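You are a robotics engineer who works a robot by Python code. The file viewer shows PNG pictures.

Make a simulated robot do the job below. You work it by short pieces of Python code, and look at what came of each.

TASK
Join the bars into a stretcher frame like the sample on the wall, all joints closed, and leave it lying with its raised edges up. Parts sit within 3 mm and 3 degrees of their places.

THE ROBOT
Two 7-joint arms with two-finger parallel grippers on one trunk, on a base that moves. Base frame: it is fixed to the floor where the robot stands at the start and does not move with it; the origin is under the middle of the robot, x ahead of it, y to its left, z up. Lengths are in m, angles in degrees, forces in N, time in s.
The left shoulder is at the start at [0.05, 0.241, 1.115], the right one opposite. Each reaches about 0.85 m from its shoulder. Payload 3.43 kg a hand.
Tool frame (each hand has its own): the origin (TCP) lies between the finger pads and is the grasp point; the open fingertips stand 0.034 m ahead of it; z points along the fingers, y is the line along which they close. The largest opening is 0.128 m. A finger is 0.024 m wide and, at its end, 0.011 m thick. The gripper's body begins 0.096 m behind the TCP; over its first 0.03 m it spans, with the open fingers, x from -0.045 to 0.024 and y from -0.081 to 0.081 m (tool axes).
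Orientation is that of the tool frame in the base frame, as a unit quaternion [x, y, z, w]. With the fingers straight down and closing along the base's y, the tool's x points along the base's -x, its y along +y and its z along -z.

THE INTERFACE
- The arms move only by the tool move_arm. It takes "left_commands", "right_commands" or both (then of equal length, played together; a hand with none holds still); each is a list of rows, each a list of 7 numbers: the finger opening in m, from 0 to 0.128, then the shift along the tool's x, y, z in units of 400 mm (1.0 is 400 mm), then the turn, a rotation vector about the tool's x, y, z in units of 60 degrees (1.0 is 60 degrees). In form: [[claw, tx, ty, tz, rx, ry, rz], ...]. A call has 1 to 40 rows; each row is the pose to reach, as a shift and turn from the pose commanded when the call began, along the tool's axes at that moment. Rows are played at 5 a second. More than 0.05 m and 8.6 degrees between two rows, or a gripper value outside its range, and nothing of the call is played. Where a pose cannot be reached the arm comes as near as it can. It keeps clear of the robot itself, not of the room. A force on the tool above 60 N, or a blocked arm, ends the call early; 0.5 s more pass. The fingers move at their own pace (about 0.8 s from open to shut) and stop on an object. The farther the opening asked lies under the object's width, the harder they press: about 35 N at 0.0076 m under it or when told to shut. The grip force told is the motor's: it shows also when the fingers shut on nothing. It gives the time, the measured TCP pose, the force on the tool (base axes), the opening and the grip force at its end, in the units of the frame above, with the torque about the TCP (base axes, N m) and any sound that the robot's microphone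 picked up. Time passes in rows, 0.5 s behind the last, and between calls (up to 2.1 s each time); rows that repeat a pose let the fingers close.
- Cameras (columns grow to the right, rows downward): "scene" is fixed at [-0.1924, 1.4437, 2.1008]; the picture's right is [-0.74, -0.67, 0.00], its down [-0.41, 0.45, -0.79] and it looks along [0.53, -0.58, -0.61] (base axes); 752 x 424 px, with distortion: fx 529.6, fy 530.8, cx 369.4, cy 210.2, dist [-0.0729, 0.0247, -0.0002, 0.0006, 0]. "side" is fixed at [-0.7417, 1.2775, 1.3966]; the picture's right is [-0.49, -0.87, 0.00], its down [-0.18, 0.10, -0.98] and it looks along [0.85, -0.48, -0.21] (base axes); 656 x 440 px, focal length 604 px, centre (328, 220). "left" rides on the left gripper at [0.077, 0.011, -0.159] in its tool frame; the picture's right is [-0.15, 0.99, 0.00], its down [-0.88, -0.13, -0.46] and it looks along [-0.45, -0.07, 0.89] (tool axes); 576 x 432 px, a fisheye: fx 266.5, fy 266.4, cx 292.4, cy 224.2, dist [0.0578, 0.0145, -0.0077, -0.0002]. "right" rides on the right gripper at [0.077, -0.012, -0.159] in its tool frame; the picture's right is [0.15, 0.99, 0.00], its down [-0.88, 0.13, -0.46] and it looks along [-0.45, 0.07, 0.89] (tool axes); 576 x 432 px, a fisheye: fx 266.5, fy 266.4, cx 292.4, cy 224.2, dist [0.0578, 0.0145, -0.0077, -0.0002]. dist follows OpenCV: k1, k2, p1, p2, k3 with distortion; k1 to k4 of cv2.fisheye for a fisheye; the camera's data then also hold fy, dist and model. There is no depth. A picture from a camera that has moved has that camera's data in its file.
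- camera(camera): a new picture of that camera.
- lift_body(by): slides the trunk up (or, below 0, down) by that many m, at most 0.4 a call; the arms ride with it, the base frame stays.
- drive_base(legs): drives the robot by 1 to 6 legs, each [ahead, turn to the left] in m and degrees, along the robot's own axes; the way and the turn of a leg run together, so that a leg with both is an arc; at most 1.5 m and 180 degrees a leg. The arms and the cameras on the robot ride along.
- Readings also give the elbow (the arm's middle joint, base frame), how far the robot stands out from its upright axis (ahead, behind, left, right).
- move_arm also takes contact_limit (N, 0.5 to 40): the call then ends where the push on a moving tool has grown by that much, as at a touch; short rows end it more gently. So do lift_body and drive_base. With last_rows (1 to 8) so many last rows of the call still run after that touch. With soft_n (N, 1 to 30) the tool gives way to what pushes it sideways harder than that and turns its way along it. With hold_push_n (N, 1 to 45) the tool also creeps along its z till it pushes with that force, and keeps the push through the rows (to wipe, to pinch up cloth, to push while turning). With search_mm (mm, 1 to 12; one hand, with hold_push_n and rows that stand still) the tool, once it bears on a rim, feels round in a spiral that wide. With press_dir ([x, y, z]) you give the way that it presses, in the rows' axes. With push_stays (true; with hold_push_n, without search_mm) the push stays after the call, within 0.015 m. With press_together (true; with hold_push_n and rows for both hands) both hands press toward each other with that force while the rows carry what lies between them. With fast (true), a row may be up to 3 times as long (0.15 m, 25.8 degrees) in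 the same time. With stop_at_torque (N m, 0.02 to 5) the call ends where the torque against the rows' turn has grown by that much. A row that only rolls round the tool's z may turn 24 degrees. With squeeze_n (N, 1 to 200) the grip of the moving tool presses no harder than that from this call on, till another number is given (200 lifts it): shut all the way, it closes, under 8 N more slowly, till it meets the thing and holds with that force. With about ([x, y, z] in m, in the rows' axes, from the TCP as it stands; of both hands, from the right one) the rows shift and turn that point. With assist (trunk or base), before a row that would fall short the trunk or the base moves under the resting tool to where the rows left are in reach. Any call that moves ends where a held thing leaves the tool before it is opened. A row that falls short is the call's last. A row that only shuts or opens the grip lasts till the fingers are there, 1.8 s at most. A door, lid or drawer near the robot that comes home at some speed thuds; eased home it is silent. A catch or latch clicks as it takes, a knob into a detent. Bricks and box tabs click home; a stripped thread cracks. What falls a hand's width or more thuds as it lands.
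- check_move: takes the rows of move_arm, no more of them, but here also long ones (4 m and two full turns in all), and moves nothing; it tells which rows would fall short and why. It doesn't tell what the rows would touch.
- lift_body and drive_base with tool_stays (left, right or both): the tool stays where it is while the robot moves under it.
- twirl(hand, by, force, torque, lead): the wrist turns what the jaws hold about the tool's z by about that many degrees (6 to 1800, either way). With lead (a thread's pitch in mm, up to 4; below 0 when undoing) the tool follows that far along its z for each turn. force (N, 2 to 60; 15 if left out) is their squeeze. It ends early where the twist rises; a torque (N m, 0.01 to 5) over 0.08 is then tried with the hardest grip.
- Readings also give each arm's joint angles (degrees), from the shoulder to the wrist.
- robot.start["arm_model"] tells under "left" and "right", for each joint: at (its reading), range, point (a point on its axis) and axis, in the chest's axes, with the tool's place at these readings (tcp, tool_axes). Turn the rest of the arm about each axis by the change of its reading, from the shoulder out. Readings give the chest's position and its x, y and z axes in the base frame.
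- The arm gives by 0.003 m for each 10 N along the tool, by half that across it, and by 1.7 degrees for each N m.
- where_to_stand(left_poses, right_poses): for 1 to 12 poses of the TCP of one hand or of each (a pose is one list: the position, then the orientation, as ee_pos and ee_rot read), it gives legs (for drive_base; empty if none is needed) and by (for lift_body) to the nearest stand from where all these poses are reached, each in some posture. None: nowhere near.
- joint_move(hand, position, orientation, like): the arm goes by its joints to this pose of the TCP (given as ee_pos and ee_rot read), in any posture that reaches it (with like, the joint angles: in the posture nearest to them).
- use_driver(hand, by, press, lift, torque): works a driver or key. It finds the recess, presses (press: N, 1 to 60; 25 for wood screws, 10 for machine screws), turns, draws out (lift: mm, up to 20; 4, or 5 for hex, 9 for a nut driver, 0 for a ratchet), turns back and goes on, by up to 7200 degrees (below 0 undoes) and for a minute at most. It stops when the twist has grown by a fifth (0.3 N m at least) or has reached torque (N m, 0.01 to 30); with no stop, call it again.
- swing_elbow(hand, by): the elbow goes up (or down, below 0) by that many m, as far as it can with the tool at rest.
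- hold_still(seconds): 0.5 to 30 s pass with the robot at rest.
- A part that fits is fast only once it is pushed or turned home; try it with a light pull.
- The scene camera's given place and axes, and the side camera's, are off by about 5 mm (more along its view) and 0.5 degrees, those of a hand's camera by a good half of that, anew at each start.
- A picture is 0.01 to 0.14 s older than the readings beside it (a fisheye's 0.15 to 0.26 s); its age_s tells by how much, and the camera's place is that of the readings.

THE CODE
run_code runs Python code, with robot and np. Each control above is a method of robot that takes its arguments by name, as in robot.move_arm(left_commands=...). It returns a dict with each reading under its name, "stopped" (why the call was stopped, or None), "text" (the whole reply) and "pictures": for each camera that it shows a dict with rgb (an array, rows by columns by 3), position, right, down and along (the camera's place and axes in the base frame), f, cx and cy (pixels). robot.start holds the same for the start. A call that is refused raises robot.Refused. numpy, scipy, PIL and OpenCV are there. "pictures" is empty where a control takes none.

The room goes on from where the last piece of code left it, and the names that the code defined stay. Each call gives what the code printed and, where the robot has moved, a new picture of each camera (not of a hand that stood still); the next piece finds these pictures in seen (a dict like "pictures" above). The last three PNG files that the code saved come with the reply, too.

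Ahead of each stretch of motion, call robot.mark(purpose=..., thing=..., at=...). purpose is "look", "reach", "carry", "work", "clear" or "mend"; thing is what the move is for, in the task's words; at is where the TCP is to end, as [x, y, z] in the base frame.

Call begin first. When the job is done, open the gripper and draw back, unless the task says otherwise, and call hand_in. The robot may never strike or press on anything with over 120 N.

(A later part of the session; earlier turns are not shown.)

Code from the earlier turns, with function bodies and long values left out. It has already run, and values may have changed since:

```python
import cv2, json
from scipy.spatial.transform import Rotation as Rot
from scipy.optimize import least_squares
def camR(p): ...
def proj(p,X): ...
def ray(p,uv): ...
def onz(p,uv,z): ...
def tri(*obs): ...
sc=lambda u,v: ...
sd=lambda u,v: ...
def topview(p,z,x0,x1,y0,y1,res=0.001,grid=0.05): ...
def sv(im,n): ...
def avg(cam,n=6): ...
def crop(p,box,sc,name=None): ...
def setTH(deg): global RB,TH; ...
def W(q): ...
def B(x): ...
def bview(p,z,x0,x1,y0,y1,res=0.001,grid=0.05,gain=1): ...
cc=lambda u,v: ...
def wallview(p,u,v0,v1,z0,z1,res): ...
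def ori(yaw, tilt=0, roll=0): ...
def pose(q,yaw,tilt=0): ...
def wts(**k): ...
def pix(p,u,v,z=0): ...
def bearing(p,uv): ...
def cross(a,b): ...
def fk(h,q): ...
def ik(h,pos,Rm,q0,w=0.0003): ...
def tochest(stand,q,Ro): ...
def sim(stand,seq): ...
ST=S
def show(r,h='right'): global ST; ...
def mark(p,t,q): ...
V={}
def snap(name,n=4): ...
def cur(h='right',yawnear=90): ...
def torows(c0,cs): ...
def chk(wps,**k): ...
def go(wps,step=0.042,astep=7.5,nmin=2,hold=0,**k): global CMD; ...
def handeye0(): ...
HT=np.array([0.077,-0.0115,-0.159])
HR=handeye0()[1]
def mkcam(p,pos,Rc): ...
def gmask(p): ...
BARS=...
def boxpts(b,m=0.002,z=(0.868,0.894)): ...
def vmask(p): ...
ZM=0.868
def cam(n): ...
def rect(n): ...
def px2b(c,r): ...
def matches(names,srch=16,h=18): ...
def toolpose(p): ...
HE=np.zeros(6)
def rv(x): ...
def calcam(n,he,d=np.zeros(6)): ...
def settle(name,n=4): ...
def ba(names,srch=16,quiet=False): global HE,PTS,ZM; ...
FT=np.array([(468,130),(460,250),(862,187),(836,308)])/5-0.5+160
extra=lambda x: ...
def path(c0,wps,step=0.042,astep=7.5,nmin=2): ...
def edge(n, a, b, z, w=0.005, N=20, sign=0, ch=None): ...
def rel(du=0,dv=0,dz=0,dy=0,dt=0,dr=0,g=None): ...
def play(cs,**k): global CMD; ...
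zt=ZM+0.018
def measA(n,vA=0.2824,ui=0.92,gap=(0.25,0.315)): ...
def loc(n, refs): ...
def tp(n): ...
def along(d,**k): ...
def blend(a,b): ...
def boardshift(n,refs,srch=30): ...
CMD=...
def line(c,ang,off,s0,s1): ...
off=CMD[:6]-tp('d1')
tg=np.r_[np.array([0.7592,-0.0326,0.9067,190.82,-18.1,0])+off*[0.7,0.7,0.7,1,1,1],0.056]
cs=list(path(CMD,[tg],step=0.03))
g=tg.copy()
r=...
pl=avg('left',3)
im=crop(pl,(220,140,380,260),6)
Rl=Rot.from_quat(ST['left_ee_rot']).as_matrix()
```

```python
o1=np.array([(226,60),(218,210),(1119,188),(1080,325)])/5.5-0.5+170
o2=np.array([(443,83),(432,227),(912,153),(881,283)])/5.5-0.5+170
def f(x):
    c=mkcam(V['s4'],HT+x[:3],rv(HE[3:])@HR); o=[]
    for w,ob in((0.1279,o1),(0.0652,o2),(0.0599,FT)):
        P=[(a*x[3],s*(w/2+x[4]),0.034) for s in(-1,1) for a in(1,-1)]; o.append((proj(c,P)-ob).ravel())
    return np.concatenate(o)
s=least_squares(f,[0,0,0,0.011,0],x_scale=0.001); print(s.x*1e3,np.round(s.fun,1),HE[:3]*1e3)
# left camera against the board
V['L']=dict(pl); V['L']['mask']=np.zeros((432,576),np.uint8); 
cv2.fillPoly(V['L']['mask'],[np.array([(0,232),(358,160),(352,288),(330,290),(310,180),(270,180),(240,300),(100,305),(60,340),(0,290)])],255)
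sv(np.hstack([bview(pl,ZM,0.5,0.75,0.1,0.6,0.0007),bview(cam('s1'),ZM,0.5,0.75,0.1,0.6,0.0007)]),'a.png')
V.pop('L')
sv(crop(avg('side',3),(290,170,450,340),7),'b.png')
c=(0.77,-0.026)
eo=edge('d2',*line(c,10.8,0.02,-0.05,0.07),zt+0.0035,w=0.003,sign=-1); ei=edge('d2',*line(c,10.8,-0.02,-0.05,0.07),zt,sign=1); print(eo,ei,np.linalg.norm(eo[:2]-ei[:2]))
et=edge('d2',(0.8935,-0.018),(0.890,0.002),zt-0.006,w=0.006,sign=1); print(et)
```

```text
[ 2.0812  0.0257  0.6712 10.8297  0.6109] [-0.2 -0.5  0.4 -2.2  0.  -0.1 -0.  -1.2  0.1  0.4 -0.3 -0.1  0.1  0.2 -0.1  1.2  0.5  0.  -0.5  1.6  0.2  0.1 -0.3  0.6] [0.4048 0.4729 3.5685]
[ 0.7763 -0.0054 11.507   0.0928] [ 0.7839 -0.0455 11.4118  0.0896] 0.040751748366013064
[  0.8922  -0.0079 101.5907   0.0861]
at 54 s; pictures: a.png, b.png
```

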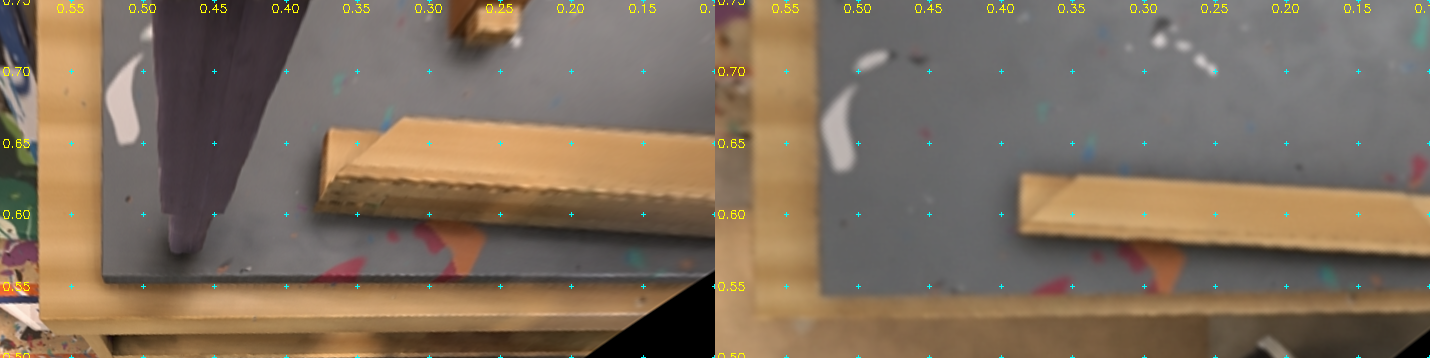

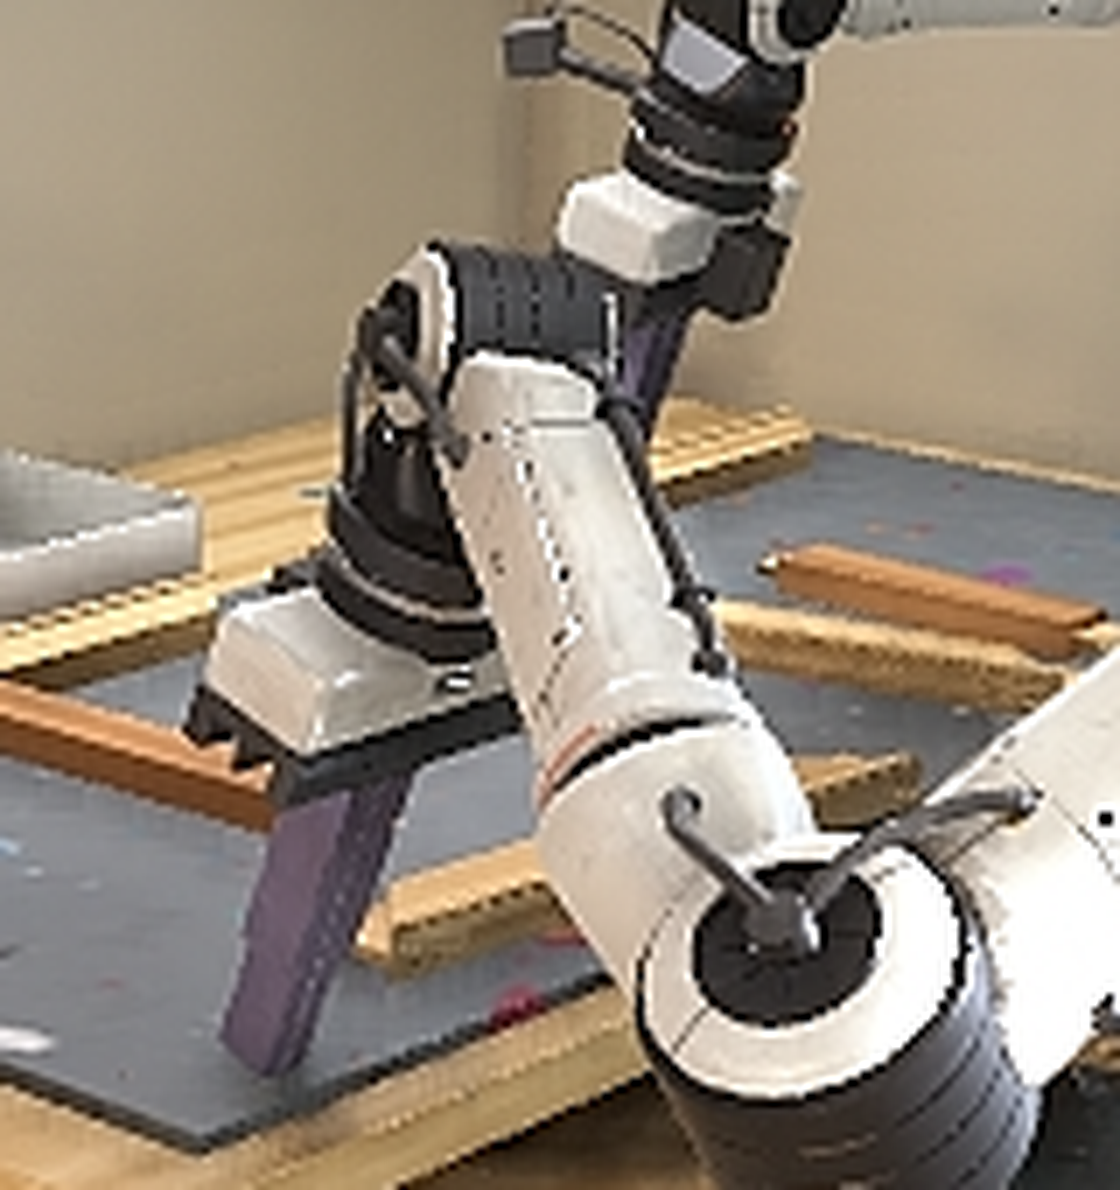

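```python
aD=11.45; d_=np.array([np.cos(np.radians(aD)),np.sin(np.radians(aD))]); n_=np.array([-d_[1],d_[0]])
cD=ei[:2]+0.02*n_; tipD=cD+d_*((et[:2]-cD)@d_); g2=tipD-0.154*d_; print(tipD,g2,CMD,tp('d2'))
off=CMD[:6]-tp('d2')
tg=np.r_[np.array([g2[0],g2[1],0.9075,180+aD,-18.0,0])+off*0.6,0.060]
mark('mend','first short bar',tg[:3])
hv=tg+[0.002,0.002,0.04,0,0,0,0.006]
r=go([hv,tg],step=0.025); p=settle('d3'); loc('d3',['d2'])
c=g2
eo=edge('d3',*line(c,aD,0.02,0.04,0.1),zt+0.0035,w=0.003,sign=-1); ei=edge('d3',*line(c,aD,-0.02,0.04,0.1),zt,sign=1); print(eo,ei)
print('side offset',((eo[:2]+ei[:2])/2-tp('d3')[:2])@n_)
```

```text
[ 0.8913 -0.0033] [ 0.7404 -0.0339] [  0.7735   0.0547   0.96   188.9291 -17.7899  -0.3089   0.    ] [  0.7739   0.054    0.9594 188.8301 -18.0472  -0.0747]
t 55.4 stop: None | pos [ 0.7413 -0.0331  0.9047] yaw,tilt,roll [-168.41  -17.75    0.12] | F [ 0.9  0.  -0.6] T [0.01 0.04 0.01] | w 0.0612 0.1
   q [112.0, 113.4, -117.5, 137.7, 65.3, -80.4, -128.9] elbow [ 0.5127 -0.3022  1.125 ] chest [0.2378 0.1559 1.1755]
    left_still pressing with 25
    right joints allow a turn about the tool's z of [320.0, -40.0]
t 55.9 stop: None | pos [ 0.7413 -0.0332  0.9048] yaw,tilt,roll [-168.41  -17.75    0.12] | F [ 0.7 -0.1 -0.7] T [-0.01  0.01  0.  ] | w 0.0612 0.0
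   q [112.0, 113.4, -117.5, 137.7, 65.3, -80.4, -128.9] elbow [ 0.5127 -0.3022  1.125 ] chest [0.2378 0.156  1.1755]
    left_mean force [-5.18, -1.03, 25.18]
    left_still pressing with 25
    right_mean force [0.1, 0.45, -0.41]
loc d3 61 rms 0.27 d [ 0.22 -0.96  1.6 ] [ 0.   -0.08 -0.01] -> [  0.7413  -0.034    0.9069 191.6096 -17.7459   0.0531]
[ 0.805  -0.0002 11.4186  0.0786] [ 0.8129 -0.0396 11.3941  0.034 ]
side offset 0.00036053553979553573
at 56 s; pictures: scene, right, side
```

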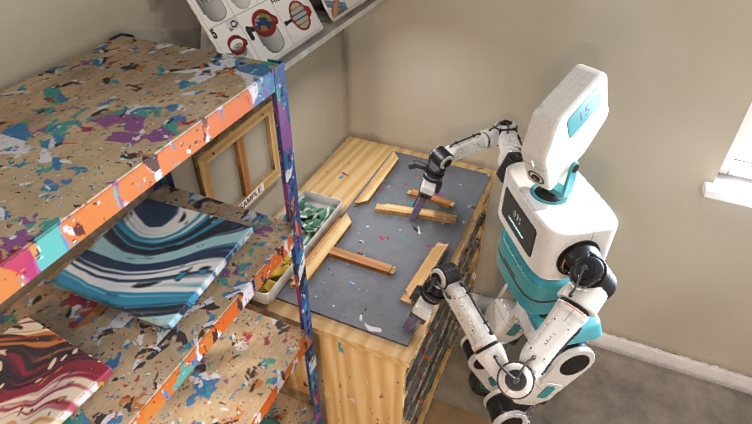

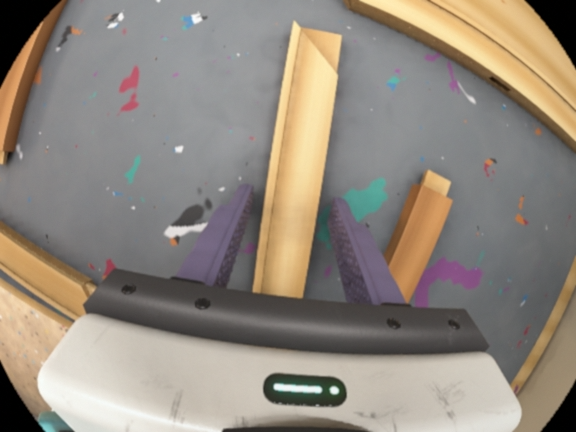

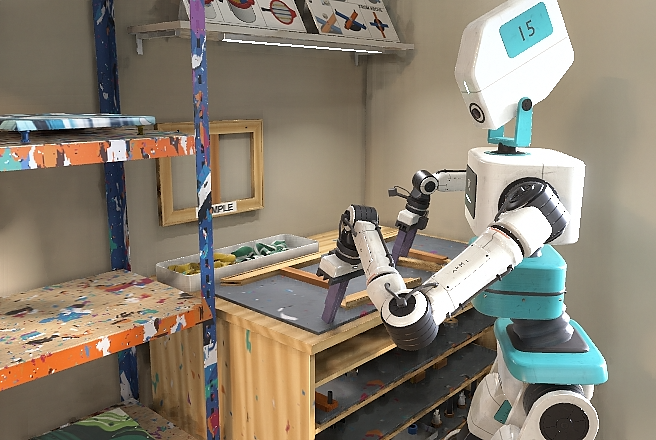

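```python
r=play([rel(0,0.0003,-0.0014,-0.15,g=0.052),rel(0,0.0003,-0.0014,-0.15,g=0.0)])
p=settle('gD'); loc('gD',['d2','d3'])
mark('carry','first short bar',[0.770,0.4625,0.911])
def carry(wps,lift=(0.004,0.012,0.024),**k):
    l=[rel(0,0,z) for z in lift]
    return play(l+list(path(l[-1],wps,step=0.036,astep=7)),**k)
r=carry([rel(0.003,0.012,0.045),[0.762,0.2,0.962,185,-18,0.1,0],[0.770,0.445,0.948,180.3,-18,0.1,0],[0.7705,0.463,0.912,180.0,-17.9,0.1,0]])
BARS['D']=(0.772,0.4625,0,0.31,0.046)
p=settle('d4'); loc('d4',['e5','e10'])
sv(bview(cam('d4'),zt,0.78,1.0,0.2,0.56,0.0003),'a.png')
sv(np.hstack([crop(V['gD'],(265,0,355,100),7),crop(V['d4'],(265,0,355,100),7)]),'b.png')
```

```text
t 57.2 stop: None | pos [ 0.741  -0.0331  0.9043] yaw,tilt,roll [-168.81  -18.15   -0.16] | F [0.  0.4 0.7] T [-0.07  0.16 -0.02] | w 0.0395 35.1
   q [111.8, 113.5, -117.6, 138.0, 64.8, -80.2, -128.2] elbow [ 0.5124 -0.3018  1.1271] chest [0.2377 0.156  1.1755]
    left_still pressing with 25
    right joints allow a turn about the tool's z of [320.0, -40.0]
   CMD [  0.7401  -0.0331   0.9065 191.3594 -17.8456  -0.1405   0.    ]
t 57.7 stop: None | pos [ 0.741  -0.0332  0.9043] yaw,tilt,roll [-168.81  -18.15   -0.16] | F [-0.1  0.7  0.6] T [-0.05  0.04 -0.07] | w 0.0395 35.0
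   q [111.8, 113.6, -117.6, 138.0, 64.8, -80.2, -128.2] elbow [ 0.5124 -0.3018  1.1271] chest [0.2377 0.156  1.1755]
    left_mean force [-4.91, -0.97, 25.86]
    left_still pressing with 25
    right_mean force [0.22, 0.55, 0.88]
loc gD 77 rms 0.51 d [ 0.16 -1.19  1.67] [ 0.09  0.   -0.03] -> [  0.741   -0.0339   0.9064 191.1528 -18.0503   0.0911]
t 62.3 stop: None | pos [0.7719 0.4614 0.9112] yaw,tilt,roll [-179.8   -17.74    0.24] | F [ 0.2  0.4 -1.4] T [-0.    0.02  0.02] | w 0.0395 35.4
   q [95.4, 4.2, -108.6, 59.9, 85.9, -77.1, -87.3] elbow [0.6736 0.1667 1.1975] chest [0.2378 0.156  1.1757]
    left_still pressing with 25
    right joints allow a turn about the tool's z of [260.0, -80.0]
   CMD [  0.7705   0.463    0.912  180.     -17.9      0.1      0.    ]
t 62.8 stop: None | pos [0.7721 0.4612 0.9113] yaw,tilt,roll [-179.8   -17.74    0.24] | F [ 0.1 -0.  -1.2] T [-0.    0.02 -0.02] | w 0.0395 34.7
   q [95.4, 4.2, -108.6, 59.9, 85.9, -77.1, -87.3] elbow [0.6736 0.1667 1.1975] chest [0.2378 0.156  1.1757]
    left_mean force [-4.94, -1.28, 25.67]
    left_still pressing with 25
    right_mean force [0.12, -0.2, -1.35]
loc d4 20 rms 0.23 d [-0.08 -0.4   0.59] [-0.03 -0.04 -0.05] -> [  0.7719   0.4609   0.9117 180.1718 -17.7646   0.2484]
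at 63 s; pictures: scene, right, side, a.png, b.png
```

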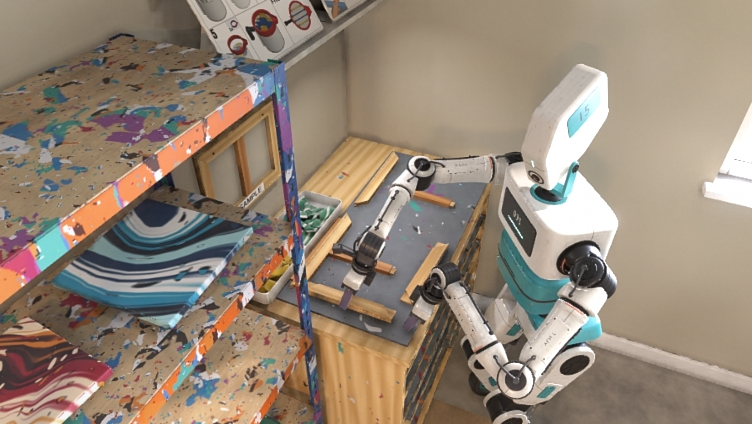

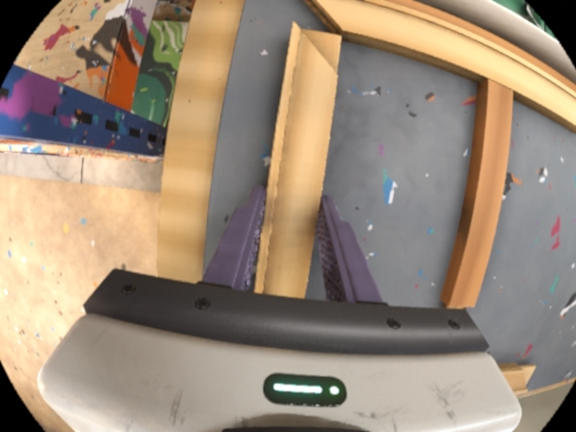

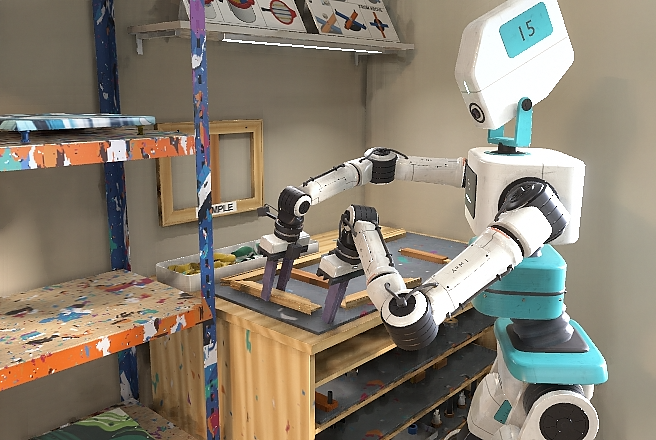

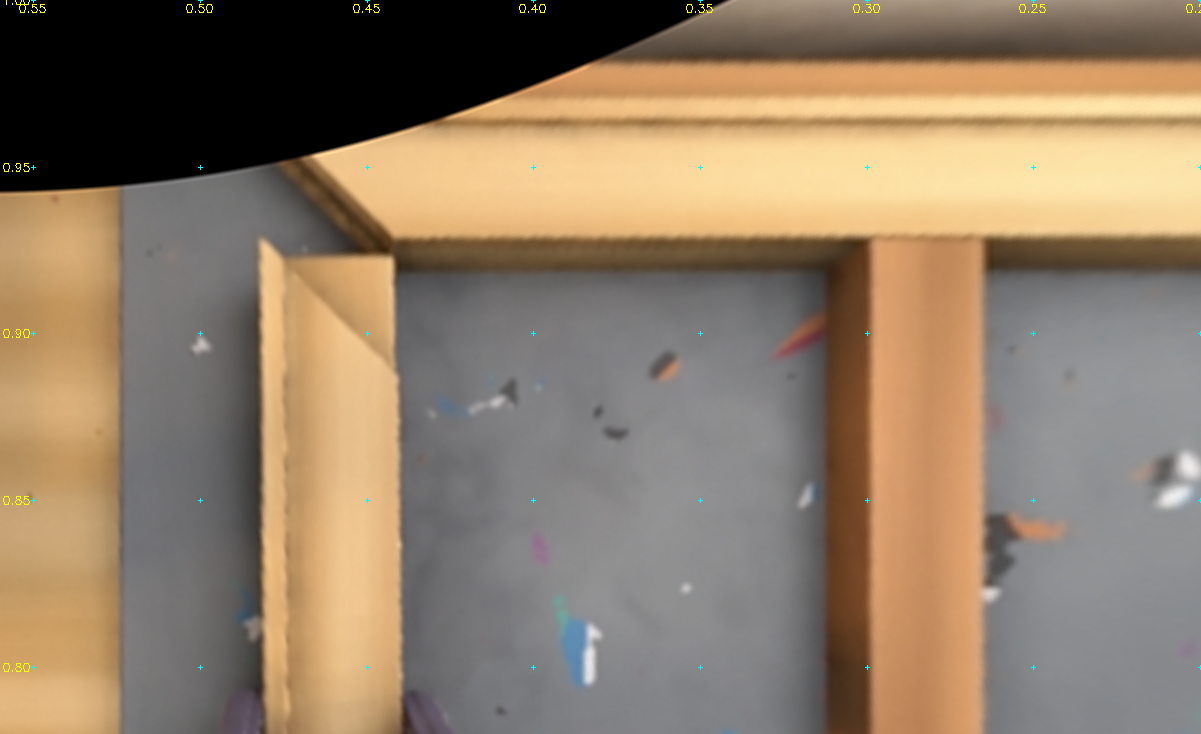

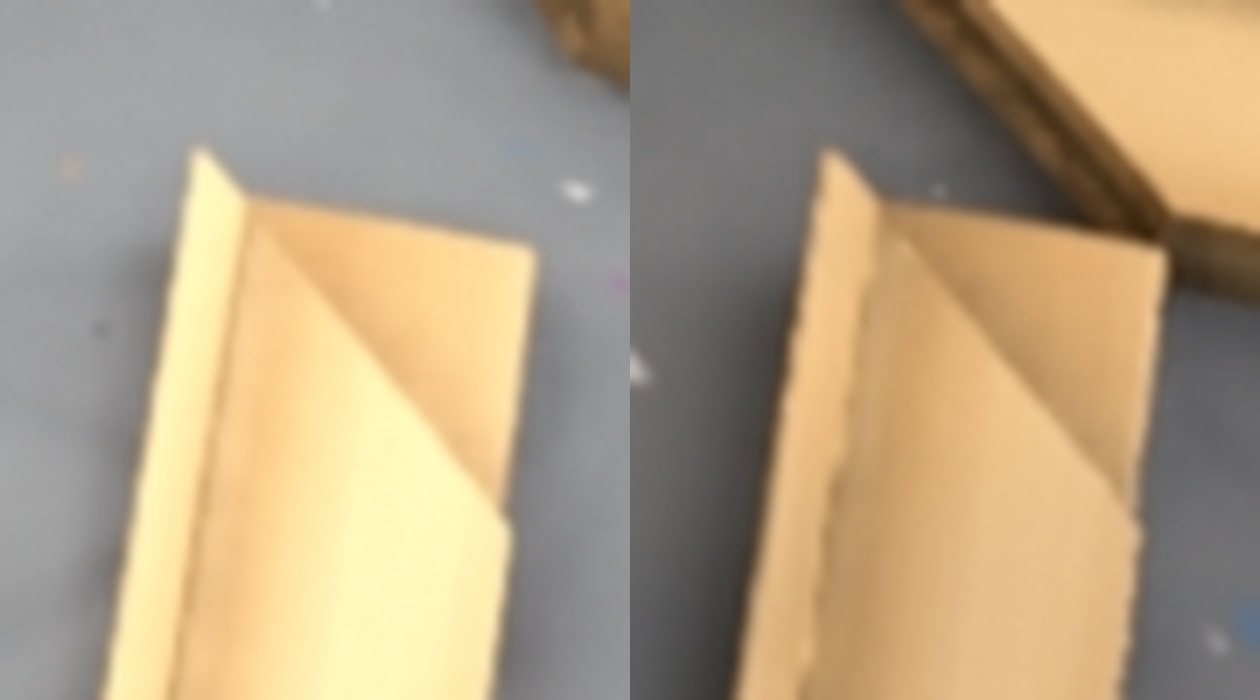

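```python
def corner(n,s,dz=0,ui=0.9287,vA=0.2825,u0=0.81,u1=0.88,mit=True):
    # s=+1 left corner, -1 right corner
    a=edge(n,(ui,vA+s*0.04),(ui,vA+s*0.15),zt,w=0.004,sign=-s); ang=a[2]-90*s
    uin=lambda v:a[0]-np.radians(ang)*(v-a[1])
    if mit:
        m=edge(n,(ui+0.004,vA+s*0.164),(ui+0.018,vA+s*0.178),zt,w=0.004,sign=-s,N=10); cv_=m[1]-s*(m[0]-uin(m[1]))
    else: cv_=vA+s*0.16
    ei=edge(n,(u0,vA+s*0.16),(u1,vA+s*0.16),zt+dz,w=0.005,sign=s); eo=edge(n,(u0,vA+s*0.2),(u1,vA+s*0.2),zt+dz+0.0035,w=0.004,sign=-s)
    an=(ei[2]+eo[2])/2
    print('A ang %.2f corner (%.4f,%.4f) | bar ang %.2f %.2f inner at corner %.4f outer-40 %.4f'%(ang,uin(cv_),cv_,ei[2],eo[2],ei[1]+np.radians(an)*(ui-ei[0]),eo[1]-s*0.04+np.radians(an)*(ui-eo[0])))
    return ang,cv_,an,ei
ang,cv_,an,ei=corner('d4',1,0.0056)
t=tp('d4'); vin_tcp=ei[1]+np.radians(an)*(t[0]-ei[0]); dv=cv_+0.0003-np.radians(ang)*(0.9287-t[0])-vin_tcp; print(dv,ang-an)
r=go([rel(0.002,dv,-0.0053,ang-an,-0.29,-0.1)],step=0.006); p=settle('d5'); loc('d5',['d4','e10']); corner('d5',1)
sv(np.hstack([crop(V['d4'],(265,0,365,100),7),crop(V['d5'],(265,0,365,100),7)]),'b.png')
```

```text
A ang 0.16 corner (0.9287,0.4419) | bar ang 0.66 0.36 inner at corner 0.4418 outer-40 0.4417
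0.0013745975182976045 -0.3473804318648558
t 63.6 stop: None | pos [0.7713 0.4629 0.9063] yaw,tilt,roll [179.79 -18.03  -0.1 ] | F [ 0.5 -0.1 -0.8] T [0.   0.01 0.02] | w 0.0395 35.0
   q [94.6, 3.0, -108.9, 58.0, 85.6, -77.2, -87.4] elbow [0.6706 0.1737 1.1931] chest [0.2378 0.156  1.1757]
    left_still pressing with 25
    right joints allow a turn about the tool's z of [260.0, -80.0]
t 64.1 stop: None | pos [0.7712 0.463  0.9064] yaw,tilt,roll [179.79 -18.03  -0.1 ] | F [ 0.4  0.5 -1.2] T [-0.   -0.01  0.  ] | w 0.0395 34.9
   q [94.6, 3.0, -108.9, 58.1, 85.6, -77.1, -87.3] elbow [0.6706 0.1737 1.1931] chest [0.2378 0.156  1.1757]
    left_mean force [-4.74, -1.3, 25.4]
    left_still pressing with 25
    right_mean force [-0.1, -0.17, -1.03]
loc d5 30 rms 0.09 d [ 1.23 -0.14 -0.04] [-0.06 -0.07 -0.04] -> [  0.7726   0.4634   0.9061 179.7933 -18.1078  -0.1411]
A ang 0.14 corner (0.9289,0.4420) | bar ang 0.14 -0.20 inner at corner 0.4427 outer-40 0.4427
at 64 s; pictures: scene, right, side, b.png
```

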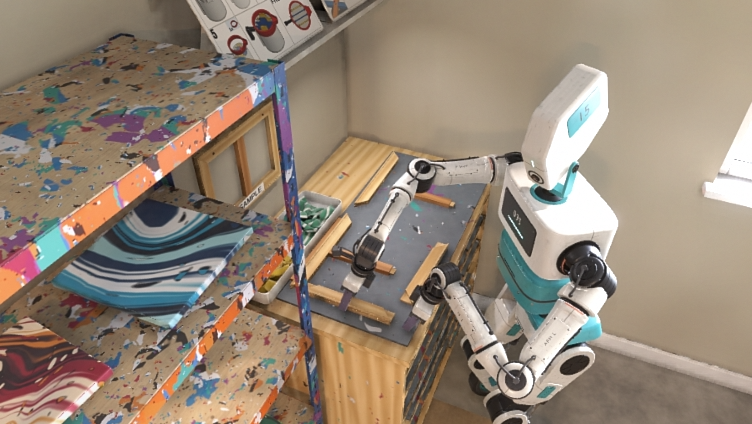

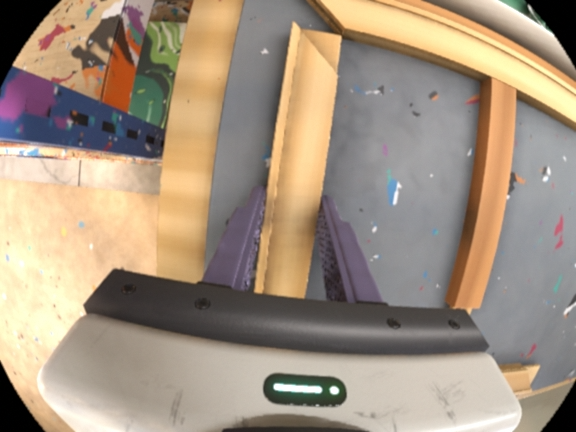

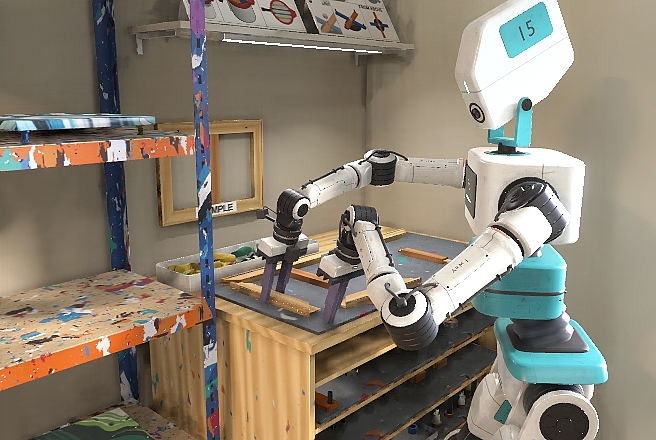

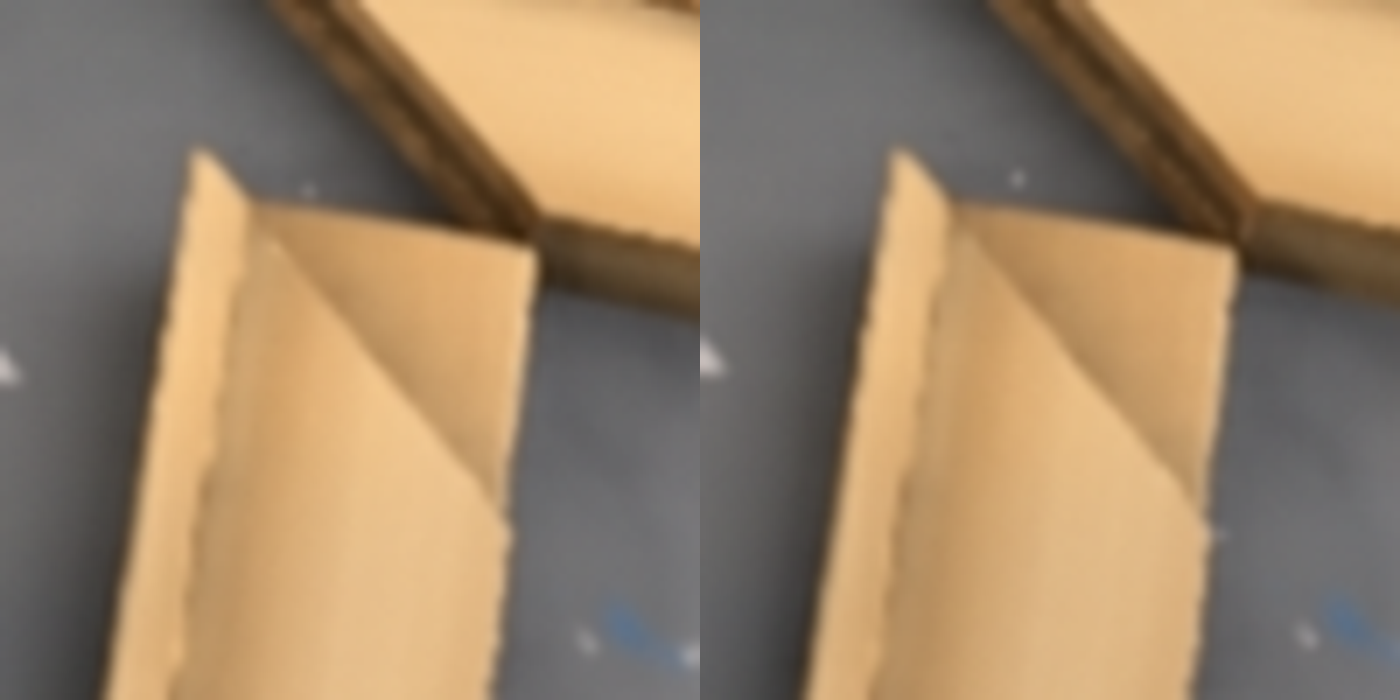

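```python
mark('work','first short bar',[0.816,0.4625,0.906])
ds=[0.002,0.004,0.007,0.011,0.015,0.019,0.023,0.027,0.031,0.034,0.037,0.038]
r=play([along(d,dz=-0.0002,dv=-0.0006*d/0.038,dy=0.1*d/0.038) for d in ds],contact_limit=7)
p=settle('d6'); loc('d6',['d4','e10']); corner('d6',1,u0=0.85,u1=0.915,mit=False); measA('d6',ui=0.9287)
sv(bview(cam('d6'),zt,0.86,1.0,0.22,0.53,0.00025),'a.png')
```

```text
t 66.6 stop: stopped in row 10 (right hand): the force on the tool changed by as much as was asked; the commanded pose now lies on the row's line, as far along as the tool got | pos [0.7977 0.4648 0.9049] yaw,tilt,roll [179.79 -18.03  -0.1 ] | F [0.4 0.6 1.5] T [ 0.    0.07 -0.02] | w 0.0395 34.9
   q [93.2, 2.3, -108.1, 51.5, 85.5, -76.7, -92.9] elbow [0.6698 0.1801 1.1851] chest [0.2377 0.1559 1.1757]
    left_still pressing with 25
    right joints allow a turn about the tool's z of [260.0, -80.0]
    stopped in row 10 (right hand) the force on the tool changed by as much as was asked; the commanded pose now lies on the row's line, as far along as the tool got
   CMD [  0.7977   0.4648   0.9049 179.79   -18.0336  -0.0967   0.    ]
t 67.1 stop: None | pos [0.7977 0.4647 0.9049] yaw,tilt,roll [179.79 -18.03  -0.1 ] | F [-0.2  0.6  1.1] T [ 0.    0.   -0.03] | w 0.0395 35.3
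   q [93.2, 2.3, -108.1, 51.6, 85.5, -76.7, -92.9] elbow [0.6698 0.1801 1.1851] chest [0.2377 0.1559 1.1757]
    left_mean force [-4.43, -1.25, 25.37]
    left_still pressing with 25
    right_mean force [-0.83, 0.51, 1.51]
loc d6 29 rms 0.36 d [ 0.37 -0.44  0.44] [-0.08 -0.05  0.03] -> [  0.7977   0.4642   0.9053 179.8464 -18.0724  -0.143 ]
A ang 0.17 corner (0.9288,0.4425) | bar ang 0.06 0.06 inner at corner 0.4437 outer-40 0.4435
A [ 0.9301  0.1912 91.5406  0.9037] [ 0.929   0.3737 90.1353  0.045 ] ang 0.34534442446241076 corners 0.11343252623034532 0.4419177429677739 len 0.3284852167374286 mid 0.2776751345990596 0.9295487800106358
at 67 s; pictures: scene, right, side, a.png
```

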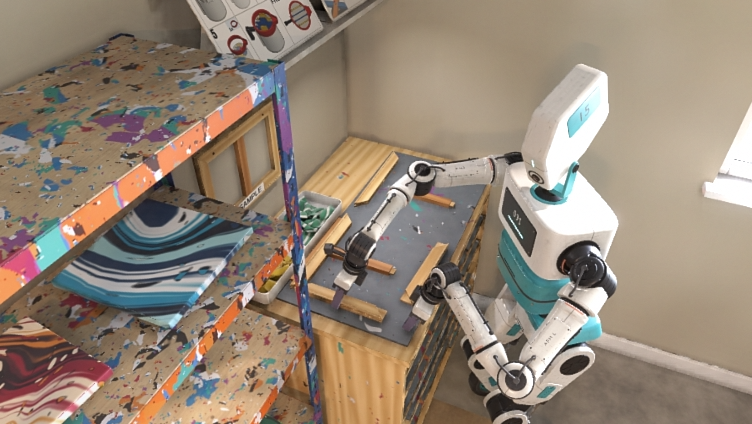

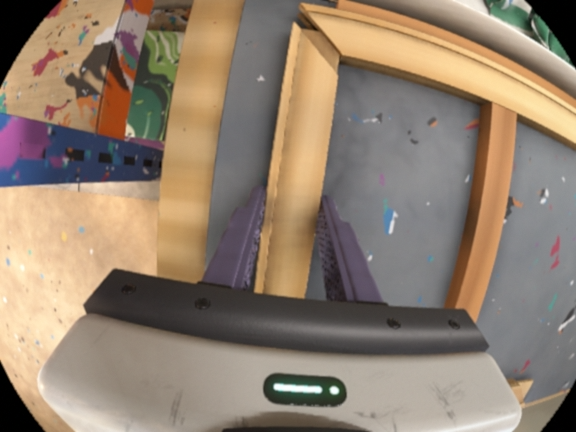

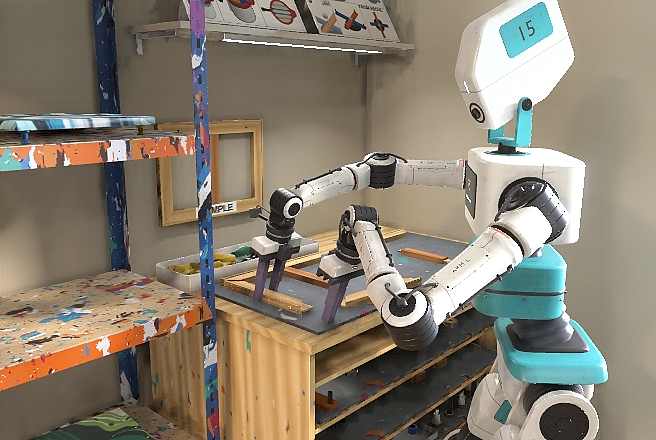

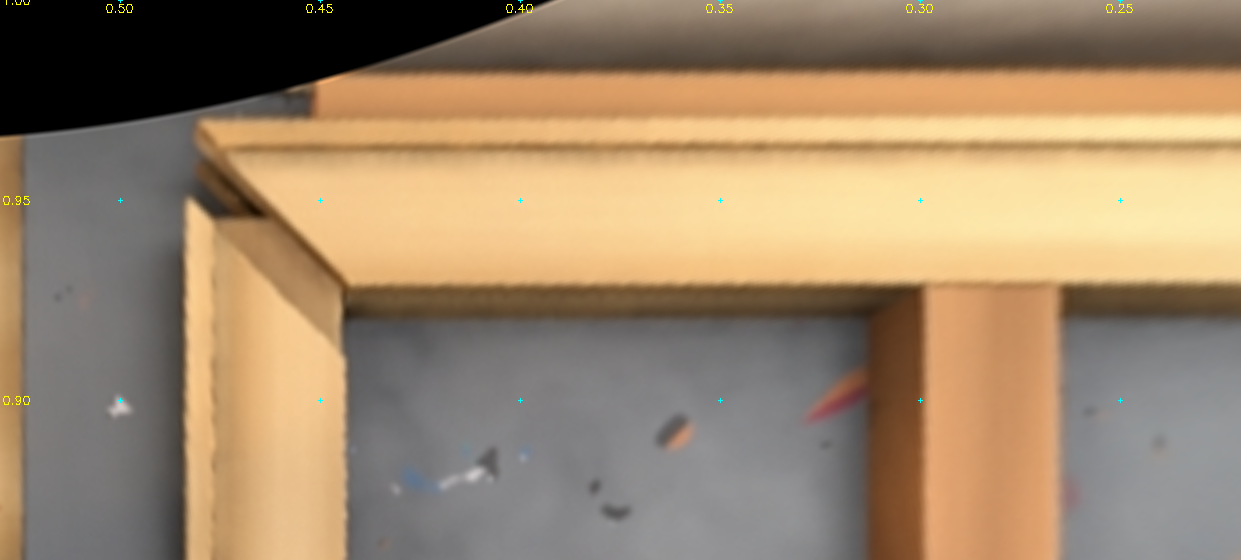

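```python
ds=np.arange(1,11)*0.0018
r=play([along(d,dz=0.0004,dv=-0.0015*min(1,d/0.005)) for d in ds],contact_limit=18)
p=settle('d7'); loc('d7',['d4','e10']); corner('d7',1,u0=0.85,u1=0.915,mit=False)
sv(bview(cam('d7'),zt,0.86,1.0,0.22,0.53,0.00025),'a.png')
```

```text
t 69.5 stop: None | pos [0.8157 0.4626 0.9054] yaw,tilt,roll [179.67 -18.04  -0.08] | F [-0.4 -0.7 -1.1] T [-0.    0.02 -0.03] | w 0.0395 34.8
   q [92.4, 2.1, -107.5, 47.4, 85.5, -76.4, -96.6] elbow [0.6677 0.1795 1.1832] chest [0.2379 0.156  1.1757]
    left_still pressing with 25
    right joints allow a turn about the tool's z of [270.0, -70.0]
   CMD [  0.8157   0.4633   0.9053 179.79   -18.0336  -0.0967   0.    ]
t 70.0 stop: None | pos [0.8152 0.4628 0.9053] yaw,tilt,roll [179.79 -18.03  -0.1 ] | F [-0.5 -0.5 -0.7] T [-0.03  0.01 -0.02] | w 0.0395 34.9
   q [92.4, 2.1, -107.6, 47.5, 85.5, -76.4, -96.5] elbow [0.6677 0.1795 1.1832] chest [0.2378 0.156  1.1757]
    left_mean force [-4.69, -0.91, 25.28]
    left_still pressing with 25
    right_mean force [0.29, -0.31, -1.29]
loc d7 27 rms 0.14 d [ 0.48 -1.17 -0.21] [-0.04 -0.02 -0.04] -> [  0.8154   0.4619   0.9057 179.7852 -18.1074  -0.1327]
A ang 0.13 corner (0.9289,0.4425) | bar ang -0.03 0.11 inner at corner 0.4412 outer-40 0.4410
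at 70 s; pictures: scene, right, side, a.png
```

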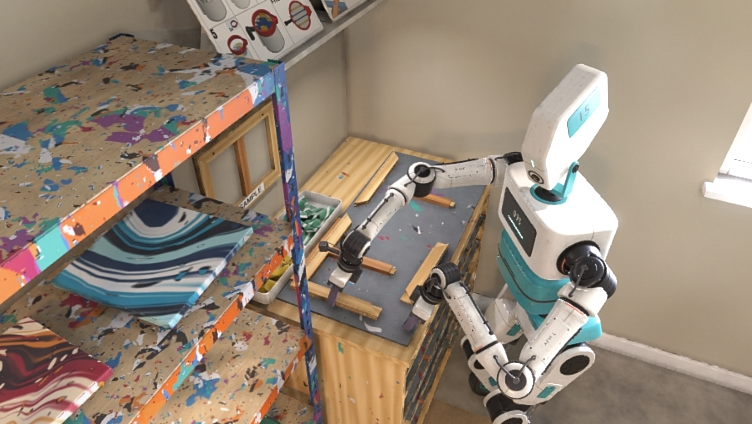

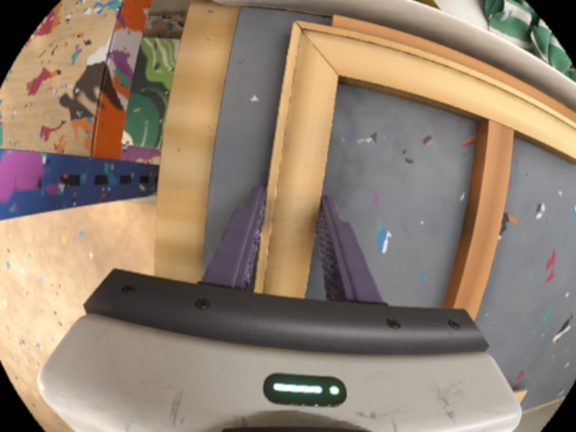

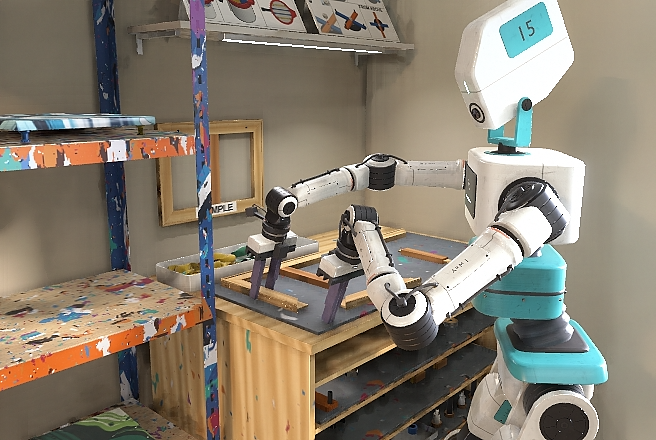

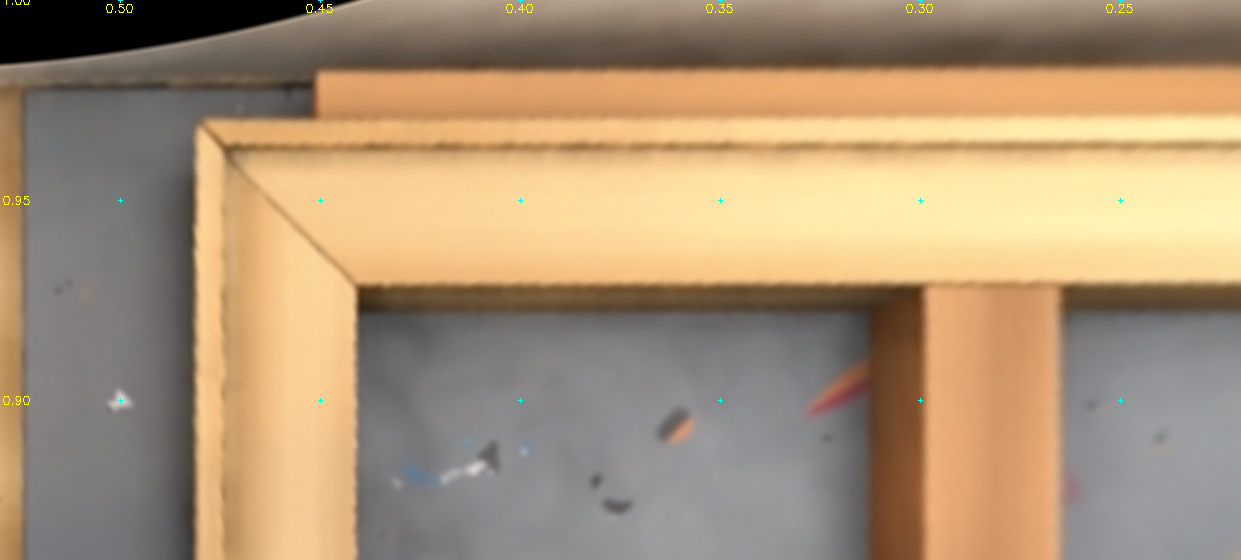

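```python
C0=CMD.copy()
r=play([along(0.0065*f,dt=-0.25*f) for f in np.arange(1,6)/5],contact_limit=14)
p=settle('d8'); loc('d8',['d4','e10']); corner('d8',1,u0=0.85,u1=0.915,mit=False)
sv(bview(cam('d8'),zt,0.86,1.0,0.22,0.53,0.00025),'a.png')
if not r['stopped']:
    tg=C0+[-0.004,0,0.0002,0,0,0,0]
    r=play([CMD+(tg-CMD)*f for f in(0.35,0.65,0.85,1)])
    p=settle('d9'); loc('d9',['d4','e10']); corner('d9',1,u0=0.85,u1=0.915,mit=False,ui=0.927)
    sv(bview(cam('d9'),zt,0.86,1.0,0.22,0.53,0.00025),'b.png')
```

```text
t 71.4 stop: None | pos [0.8161 0.4651 0.907 ] yaw,tilt,roll [179.52 -17.93   0.08] | F [-9.9 -0.7 -0.6] T [-0.03  0.17 -0.25] | w 0.0395 35.4
   q [92.1, 1.6, -107.2, 46.0, 85.7, -76.4, -97.4] elbow [0.6659 0.1809 1.182 ] chest [0.2377 0.1559 1.1753]
    left_still pressing with 25
    right joints allow a turn about the tool's z of [270.0, -70.0]
   CMD [  0.8222   0.4633   0.9053 179.79   -18.2836  -0.0967   0.    ]
t 71.9 stop: None | pos [0.8162 0.4652 0.907 ] yaw,tilt,roll [179.52 -17.93   0.08] | F [-10.6  -0.8   0.1] T [-0.04  0.13 -0.28] | w 0.0395 35.1
   q [92.1, 1.6, -107.2, 46.0, 85.7, -76.4, -97.4] elbow [0.6677 0.179  1.1797] chest [0.2378 0.1559 1.1753]
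    left_mean force [-3.45, -0.64, 24.32]
    left_still pressing with 25
    right_mean force [-9.52, -4.01, 0.04]
loc d8 25 rms 0.12 d [ 0.81 -1.52 -0.72] [-0.05  0.06  0.02] -> [  0.8169   0.4634   0.9064 179.5484 -17.8748   0.0672]
A ang 0.05 corner (0.9290,0.4425) | bar ang -0.35 -0.29 inner at corner 0.4421 outer-40 0.4420
t 73.4 stop: None | pos [0.8119 0.4627 0.9068] yaw,tilt,roll [179.85 -18.19   0.22] | F [-1.   0.1 -0.7] T [-0.02  0.15 -0.01] | w 0.0395 34.9
   q [92.5, 2.7, -107.3, 49.0, 84.8, -76.3, -95.5] elbow [0.6722 0.1785 1.1833] chest [0.2389 0.1567 1.1734]
    left_still pressing with 25
    right joints allow a turn about the tool's z of [270.0, -70.0]
   CMD [  0.8117   0.4633   0.9055 179.79   -18.0336  -0.0967   0.    ]
t 73.9 stop: None | pos [0.8116 0.4627 0.9066] yaw,tilt,roll [179.85 -18.19   0.22] | F [ 0.1  0.4 -1.8] T [-0.04  0.1   0.03] | w 0.0395 35.2
   q [92.5, 2.6, -107.3, 49.1, 84.8, -76.3, -95.4] elbow [0.6722 0.1785 1.1833] chest [0.2389 0.1567 1.1734]
    left_mean force [-4.8, -1.19, 25.95]
    left_still pressing with 25
    right_mean force [0.15, 0.18, -1.77]
loc d9 27 rms 0.11 d [ 0.89 -1.   -0.01] [-0.05 -0.04 -0.06] -> [  0.8129   0.4618   0.906  179.7679 -18.3286   0.1554]
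A ang 0.50 corner (0.9265,0.4425) | bar ang -0.14 0.09 inner at corner 0.4410 outer-40 0.4409
at 74 s; pictures: scene, side, a.png, b.png
```

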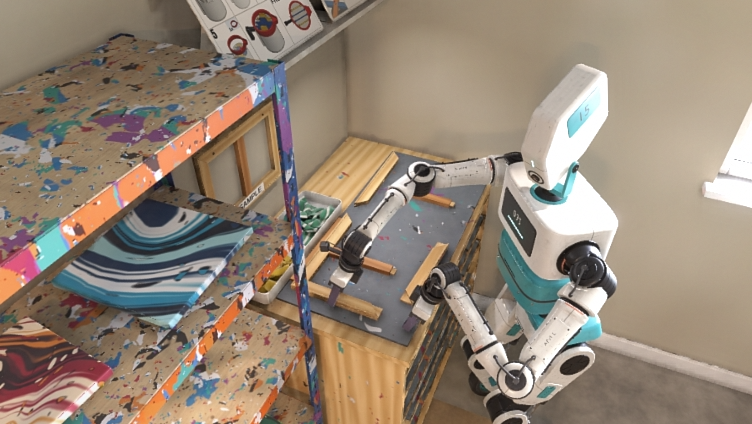

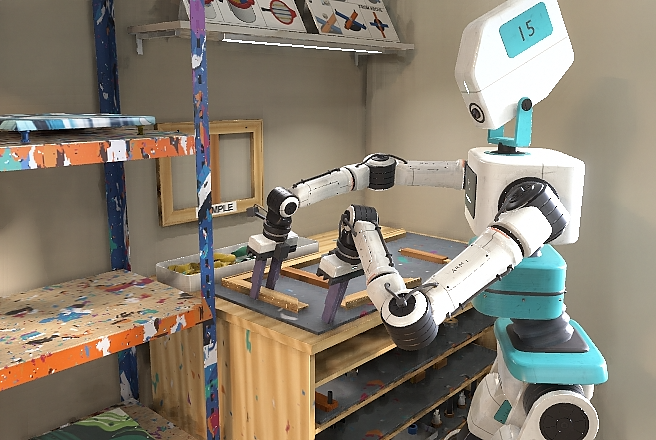

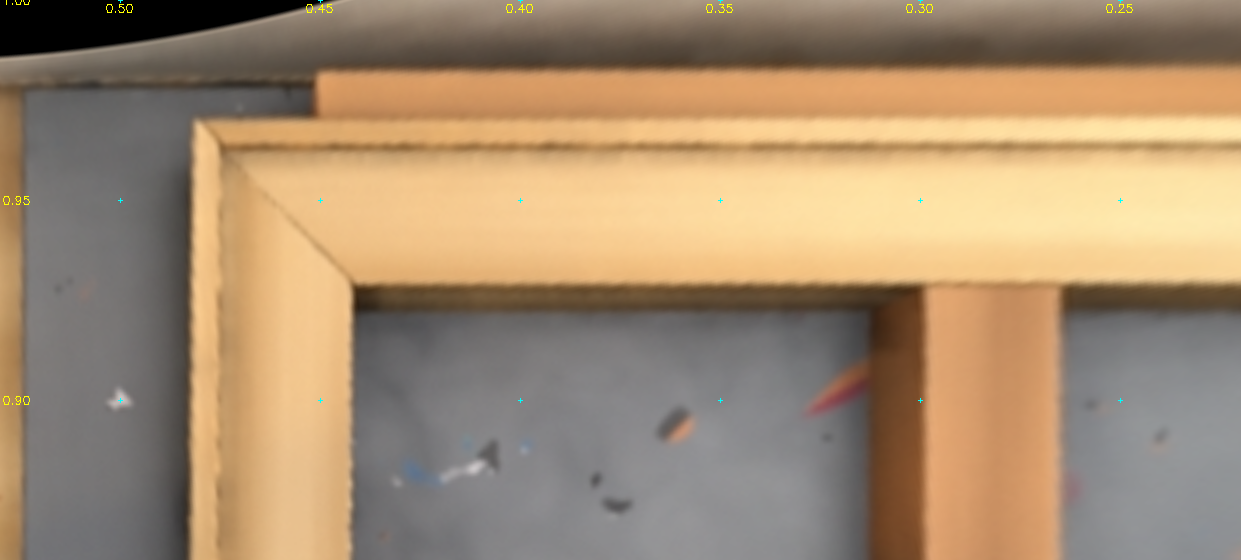

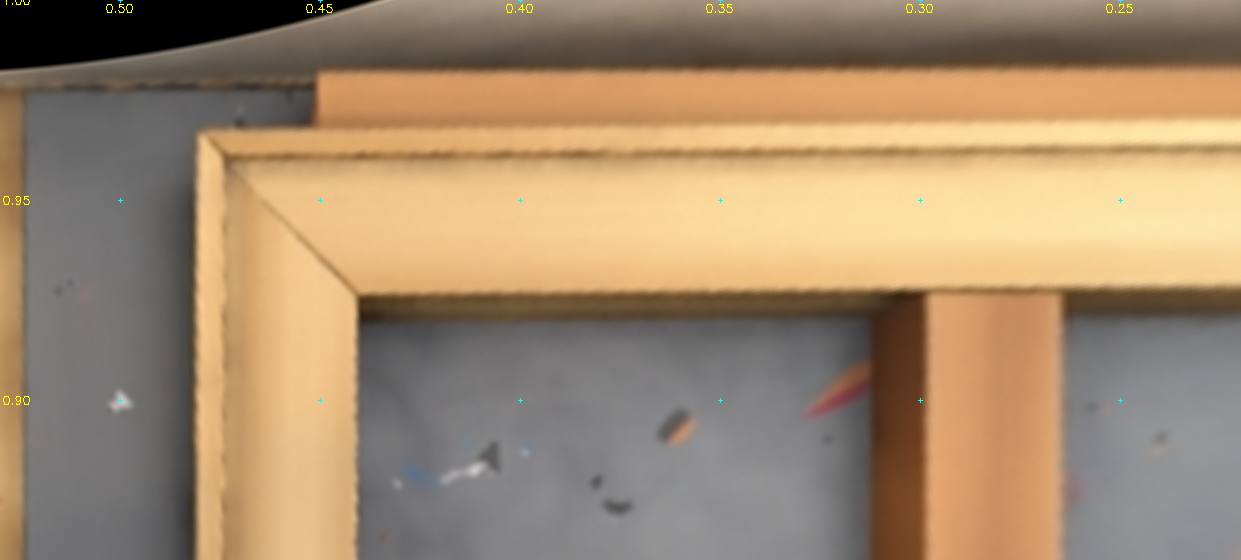

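```python
tg=C0+[0.002,0.0002,-0.0002,0.05,-0.05,0,0]
r=play([CMD+(tg-CMD)*f for f in(0.4,0.8,1)])
mark('clear','first short bar',[0.815,0.462,0.95])
r=play([rel(g=0.066)])
mark('reach','second short bar',[0.612,0.232,0.95])
r=go([[0.814,0.461,0.948,179.8,-18,0,0.066],[0.73,0.33,0.975,135,-18,0,0.066],[0.613,0.232,0.952,87.6,-18,0,0.066]])
BARS['D']=(0.819,0.4625,0,0.30,0.042)
p=settle('c1'); loc('c1',['e5','d2'])
sv(bview(cam('c1'),zt,0.52,1.0,-0.02,0.4,0.00045),'a.png')
```

```text
t 74.8 stop: None | pos [0.8165 0.4639 0.905 ] yaw,tilt,roll [179.52 -18.3    0.14] | F [-4.   0.1  0. ] T [-0.05  0.05 -0.15] | w 0.0395 35.1
   q [92.1, 1.9, -107.0, 46.7, 85.0, -76.4, -96.8] elbow [0.6646 0.1784 1.1779] chest [0.239  0.1571 1.1751]
    left_still pressing with 25
    right joints allow a turn about the tool's z of [270.0, -70.0]
   CMD [  0.8177   0.4635   0.9051 179.84   -18.0836  -0.0967   0.    ]
t 76.6 stop: None | pos [0.8171 0.4627 0.9041] yaw,tilt,roll [179.5  -18.31   0.26] | F [-0.6  0.4  0.5] T [-0.03 -0.01  0.04] | w 0.0653 0.0
   q [92.1, 2.1, -107.0, 47.4, 84.7, -76.3, -96.3] elbow [0.6694 0.1798 1.1812] chest [0.2395 0.157  1.1751]
    left_mean force [-4.44, -0.92, 25.21]
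    left_still pressing with 25
    right_mean force [-0.12, -0.14, 0.24]
    right joints allow a turn about the tool's z of [270.0, -70.0]
   CMD [  0.8177   0.4635   0.9051 179.84   -18.0836  -0.0967   0.066 ]
t 80.8 stop: None | pos [0.6149 0.2323 0.9512] yaw,tilt,roll [ 87.66 -17.58   0.09] | F [-0.2 -0.  -0.2] T [ 0.02 -0.03  0.  ] | w 0.0653 0.1
   q [104.4, 31.2, -106.5, 112.9, 106.1, -93.1, 26.3] elbow [0.7248 0.0318 1.2376] chest [0.2395 0.1571 1.1753]
    left_still pressing with 25
    right joints allow a turn about the tool's z of [160.0, -200.0]
t 81.3 stop: None | pos [0.615  0.2323 0.9514] yaw,tilt,roll [ 87.5  -17.58   0.12] | F [-0.5 -0.2  0. ] T [-0.01  0.01  0.  ] | w 0.0653 0.1
   q [104.4, 31.2, -106.5, 112.9, 106.1, -93.1, 26.3] elbow [0.7248 0.0318 1.2376] chest [0.2395 0.1571 1.1753]
    left_mean force [-4.68, -0.96, 25.79]
    left_still pressing with 25
    right_mean force [-0.02, 0.12, -0.25]
loc c1 24 rms 0.11 d [-0.48 -1.9   0.38] [-0.11 -0.01 -0.02] -> [  0.6145   0.2302   0.9513  87.4879 -17.7554   0.1805]
at 81 s; pictures: scene, right, side, a.png
```

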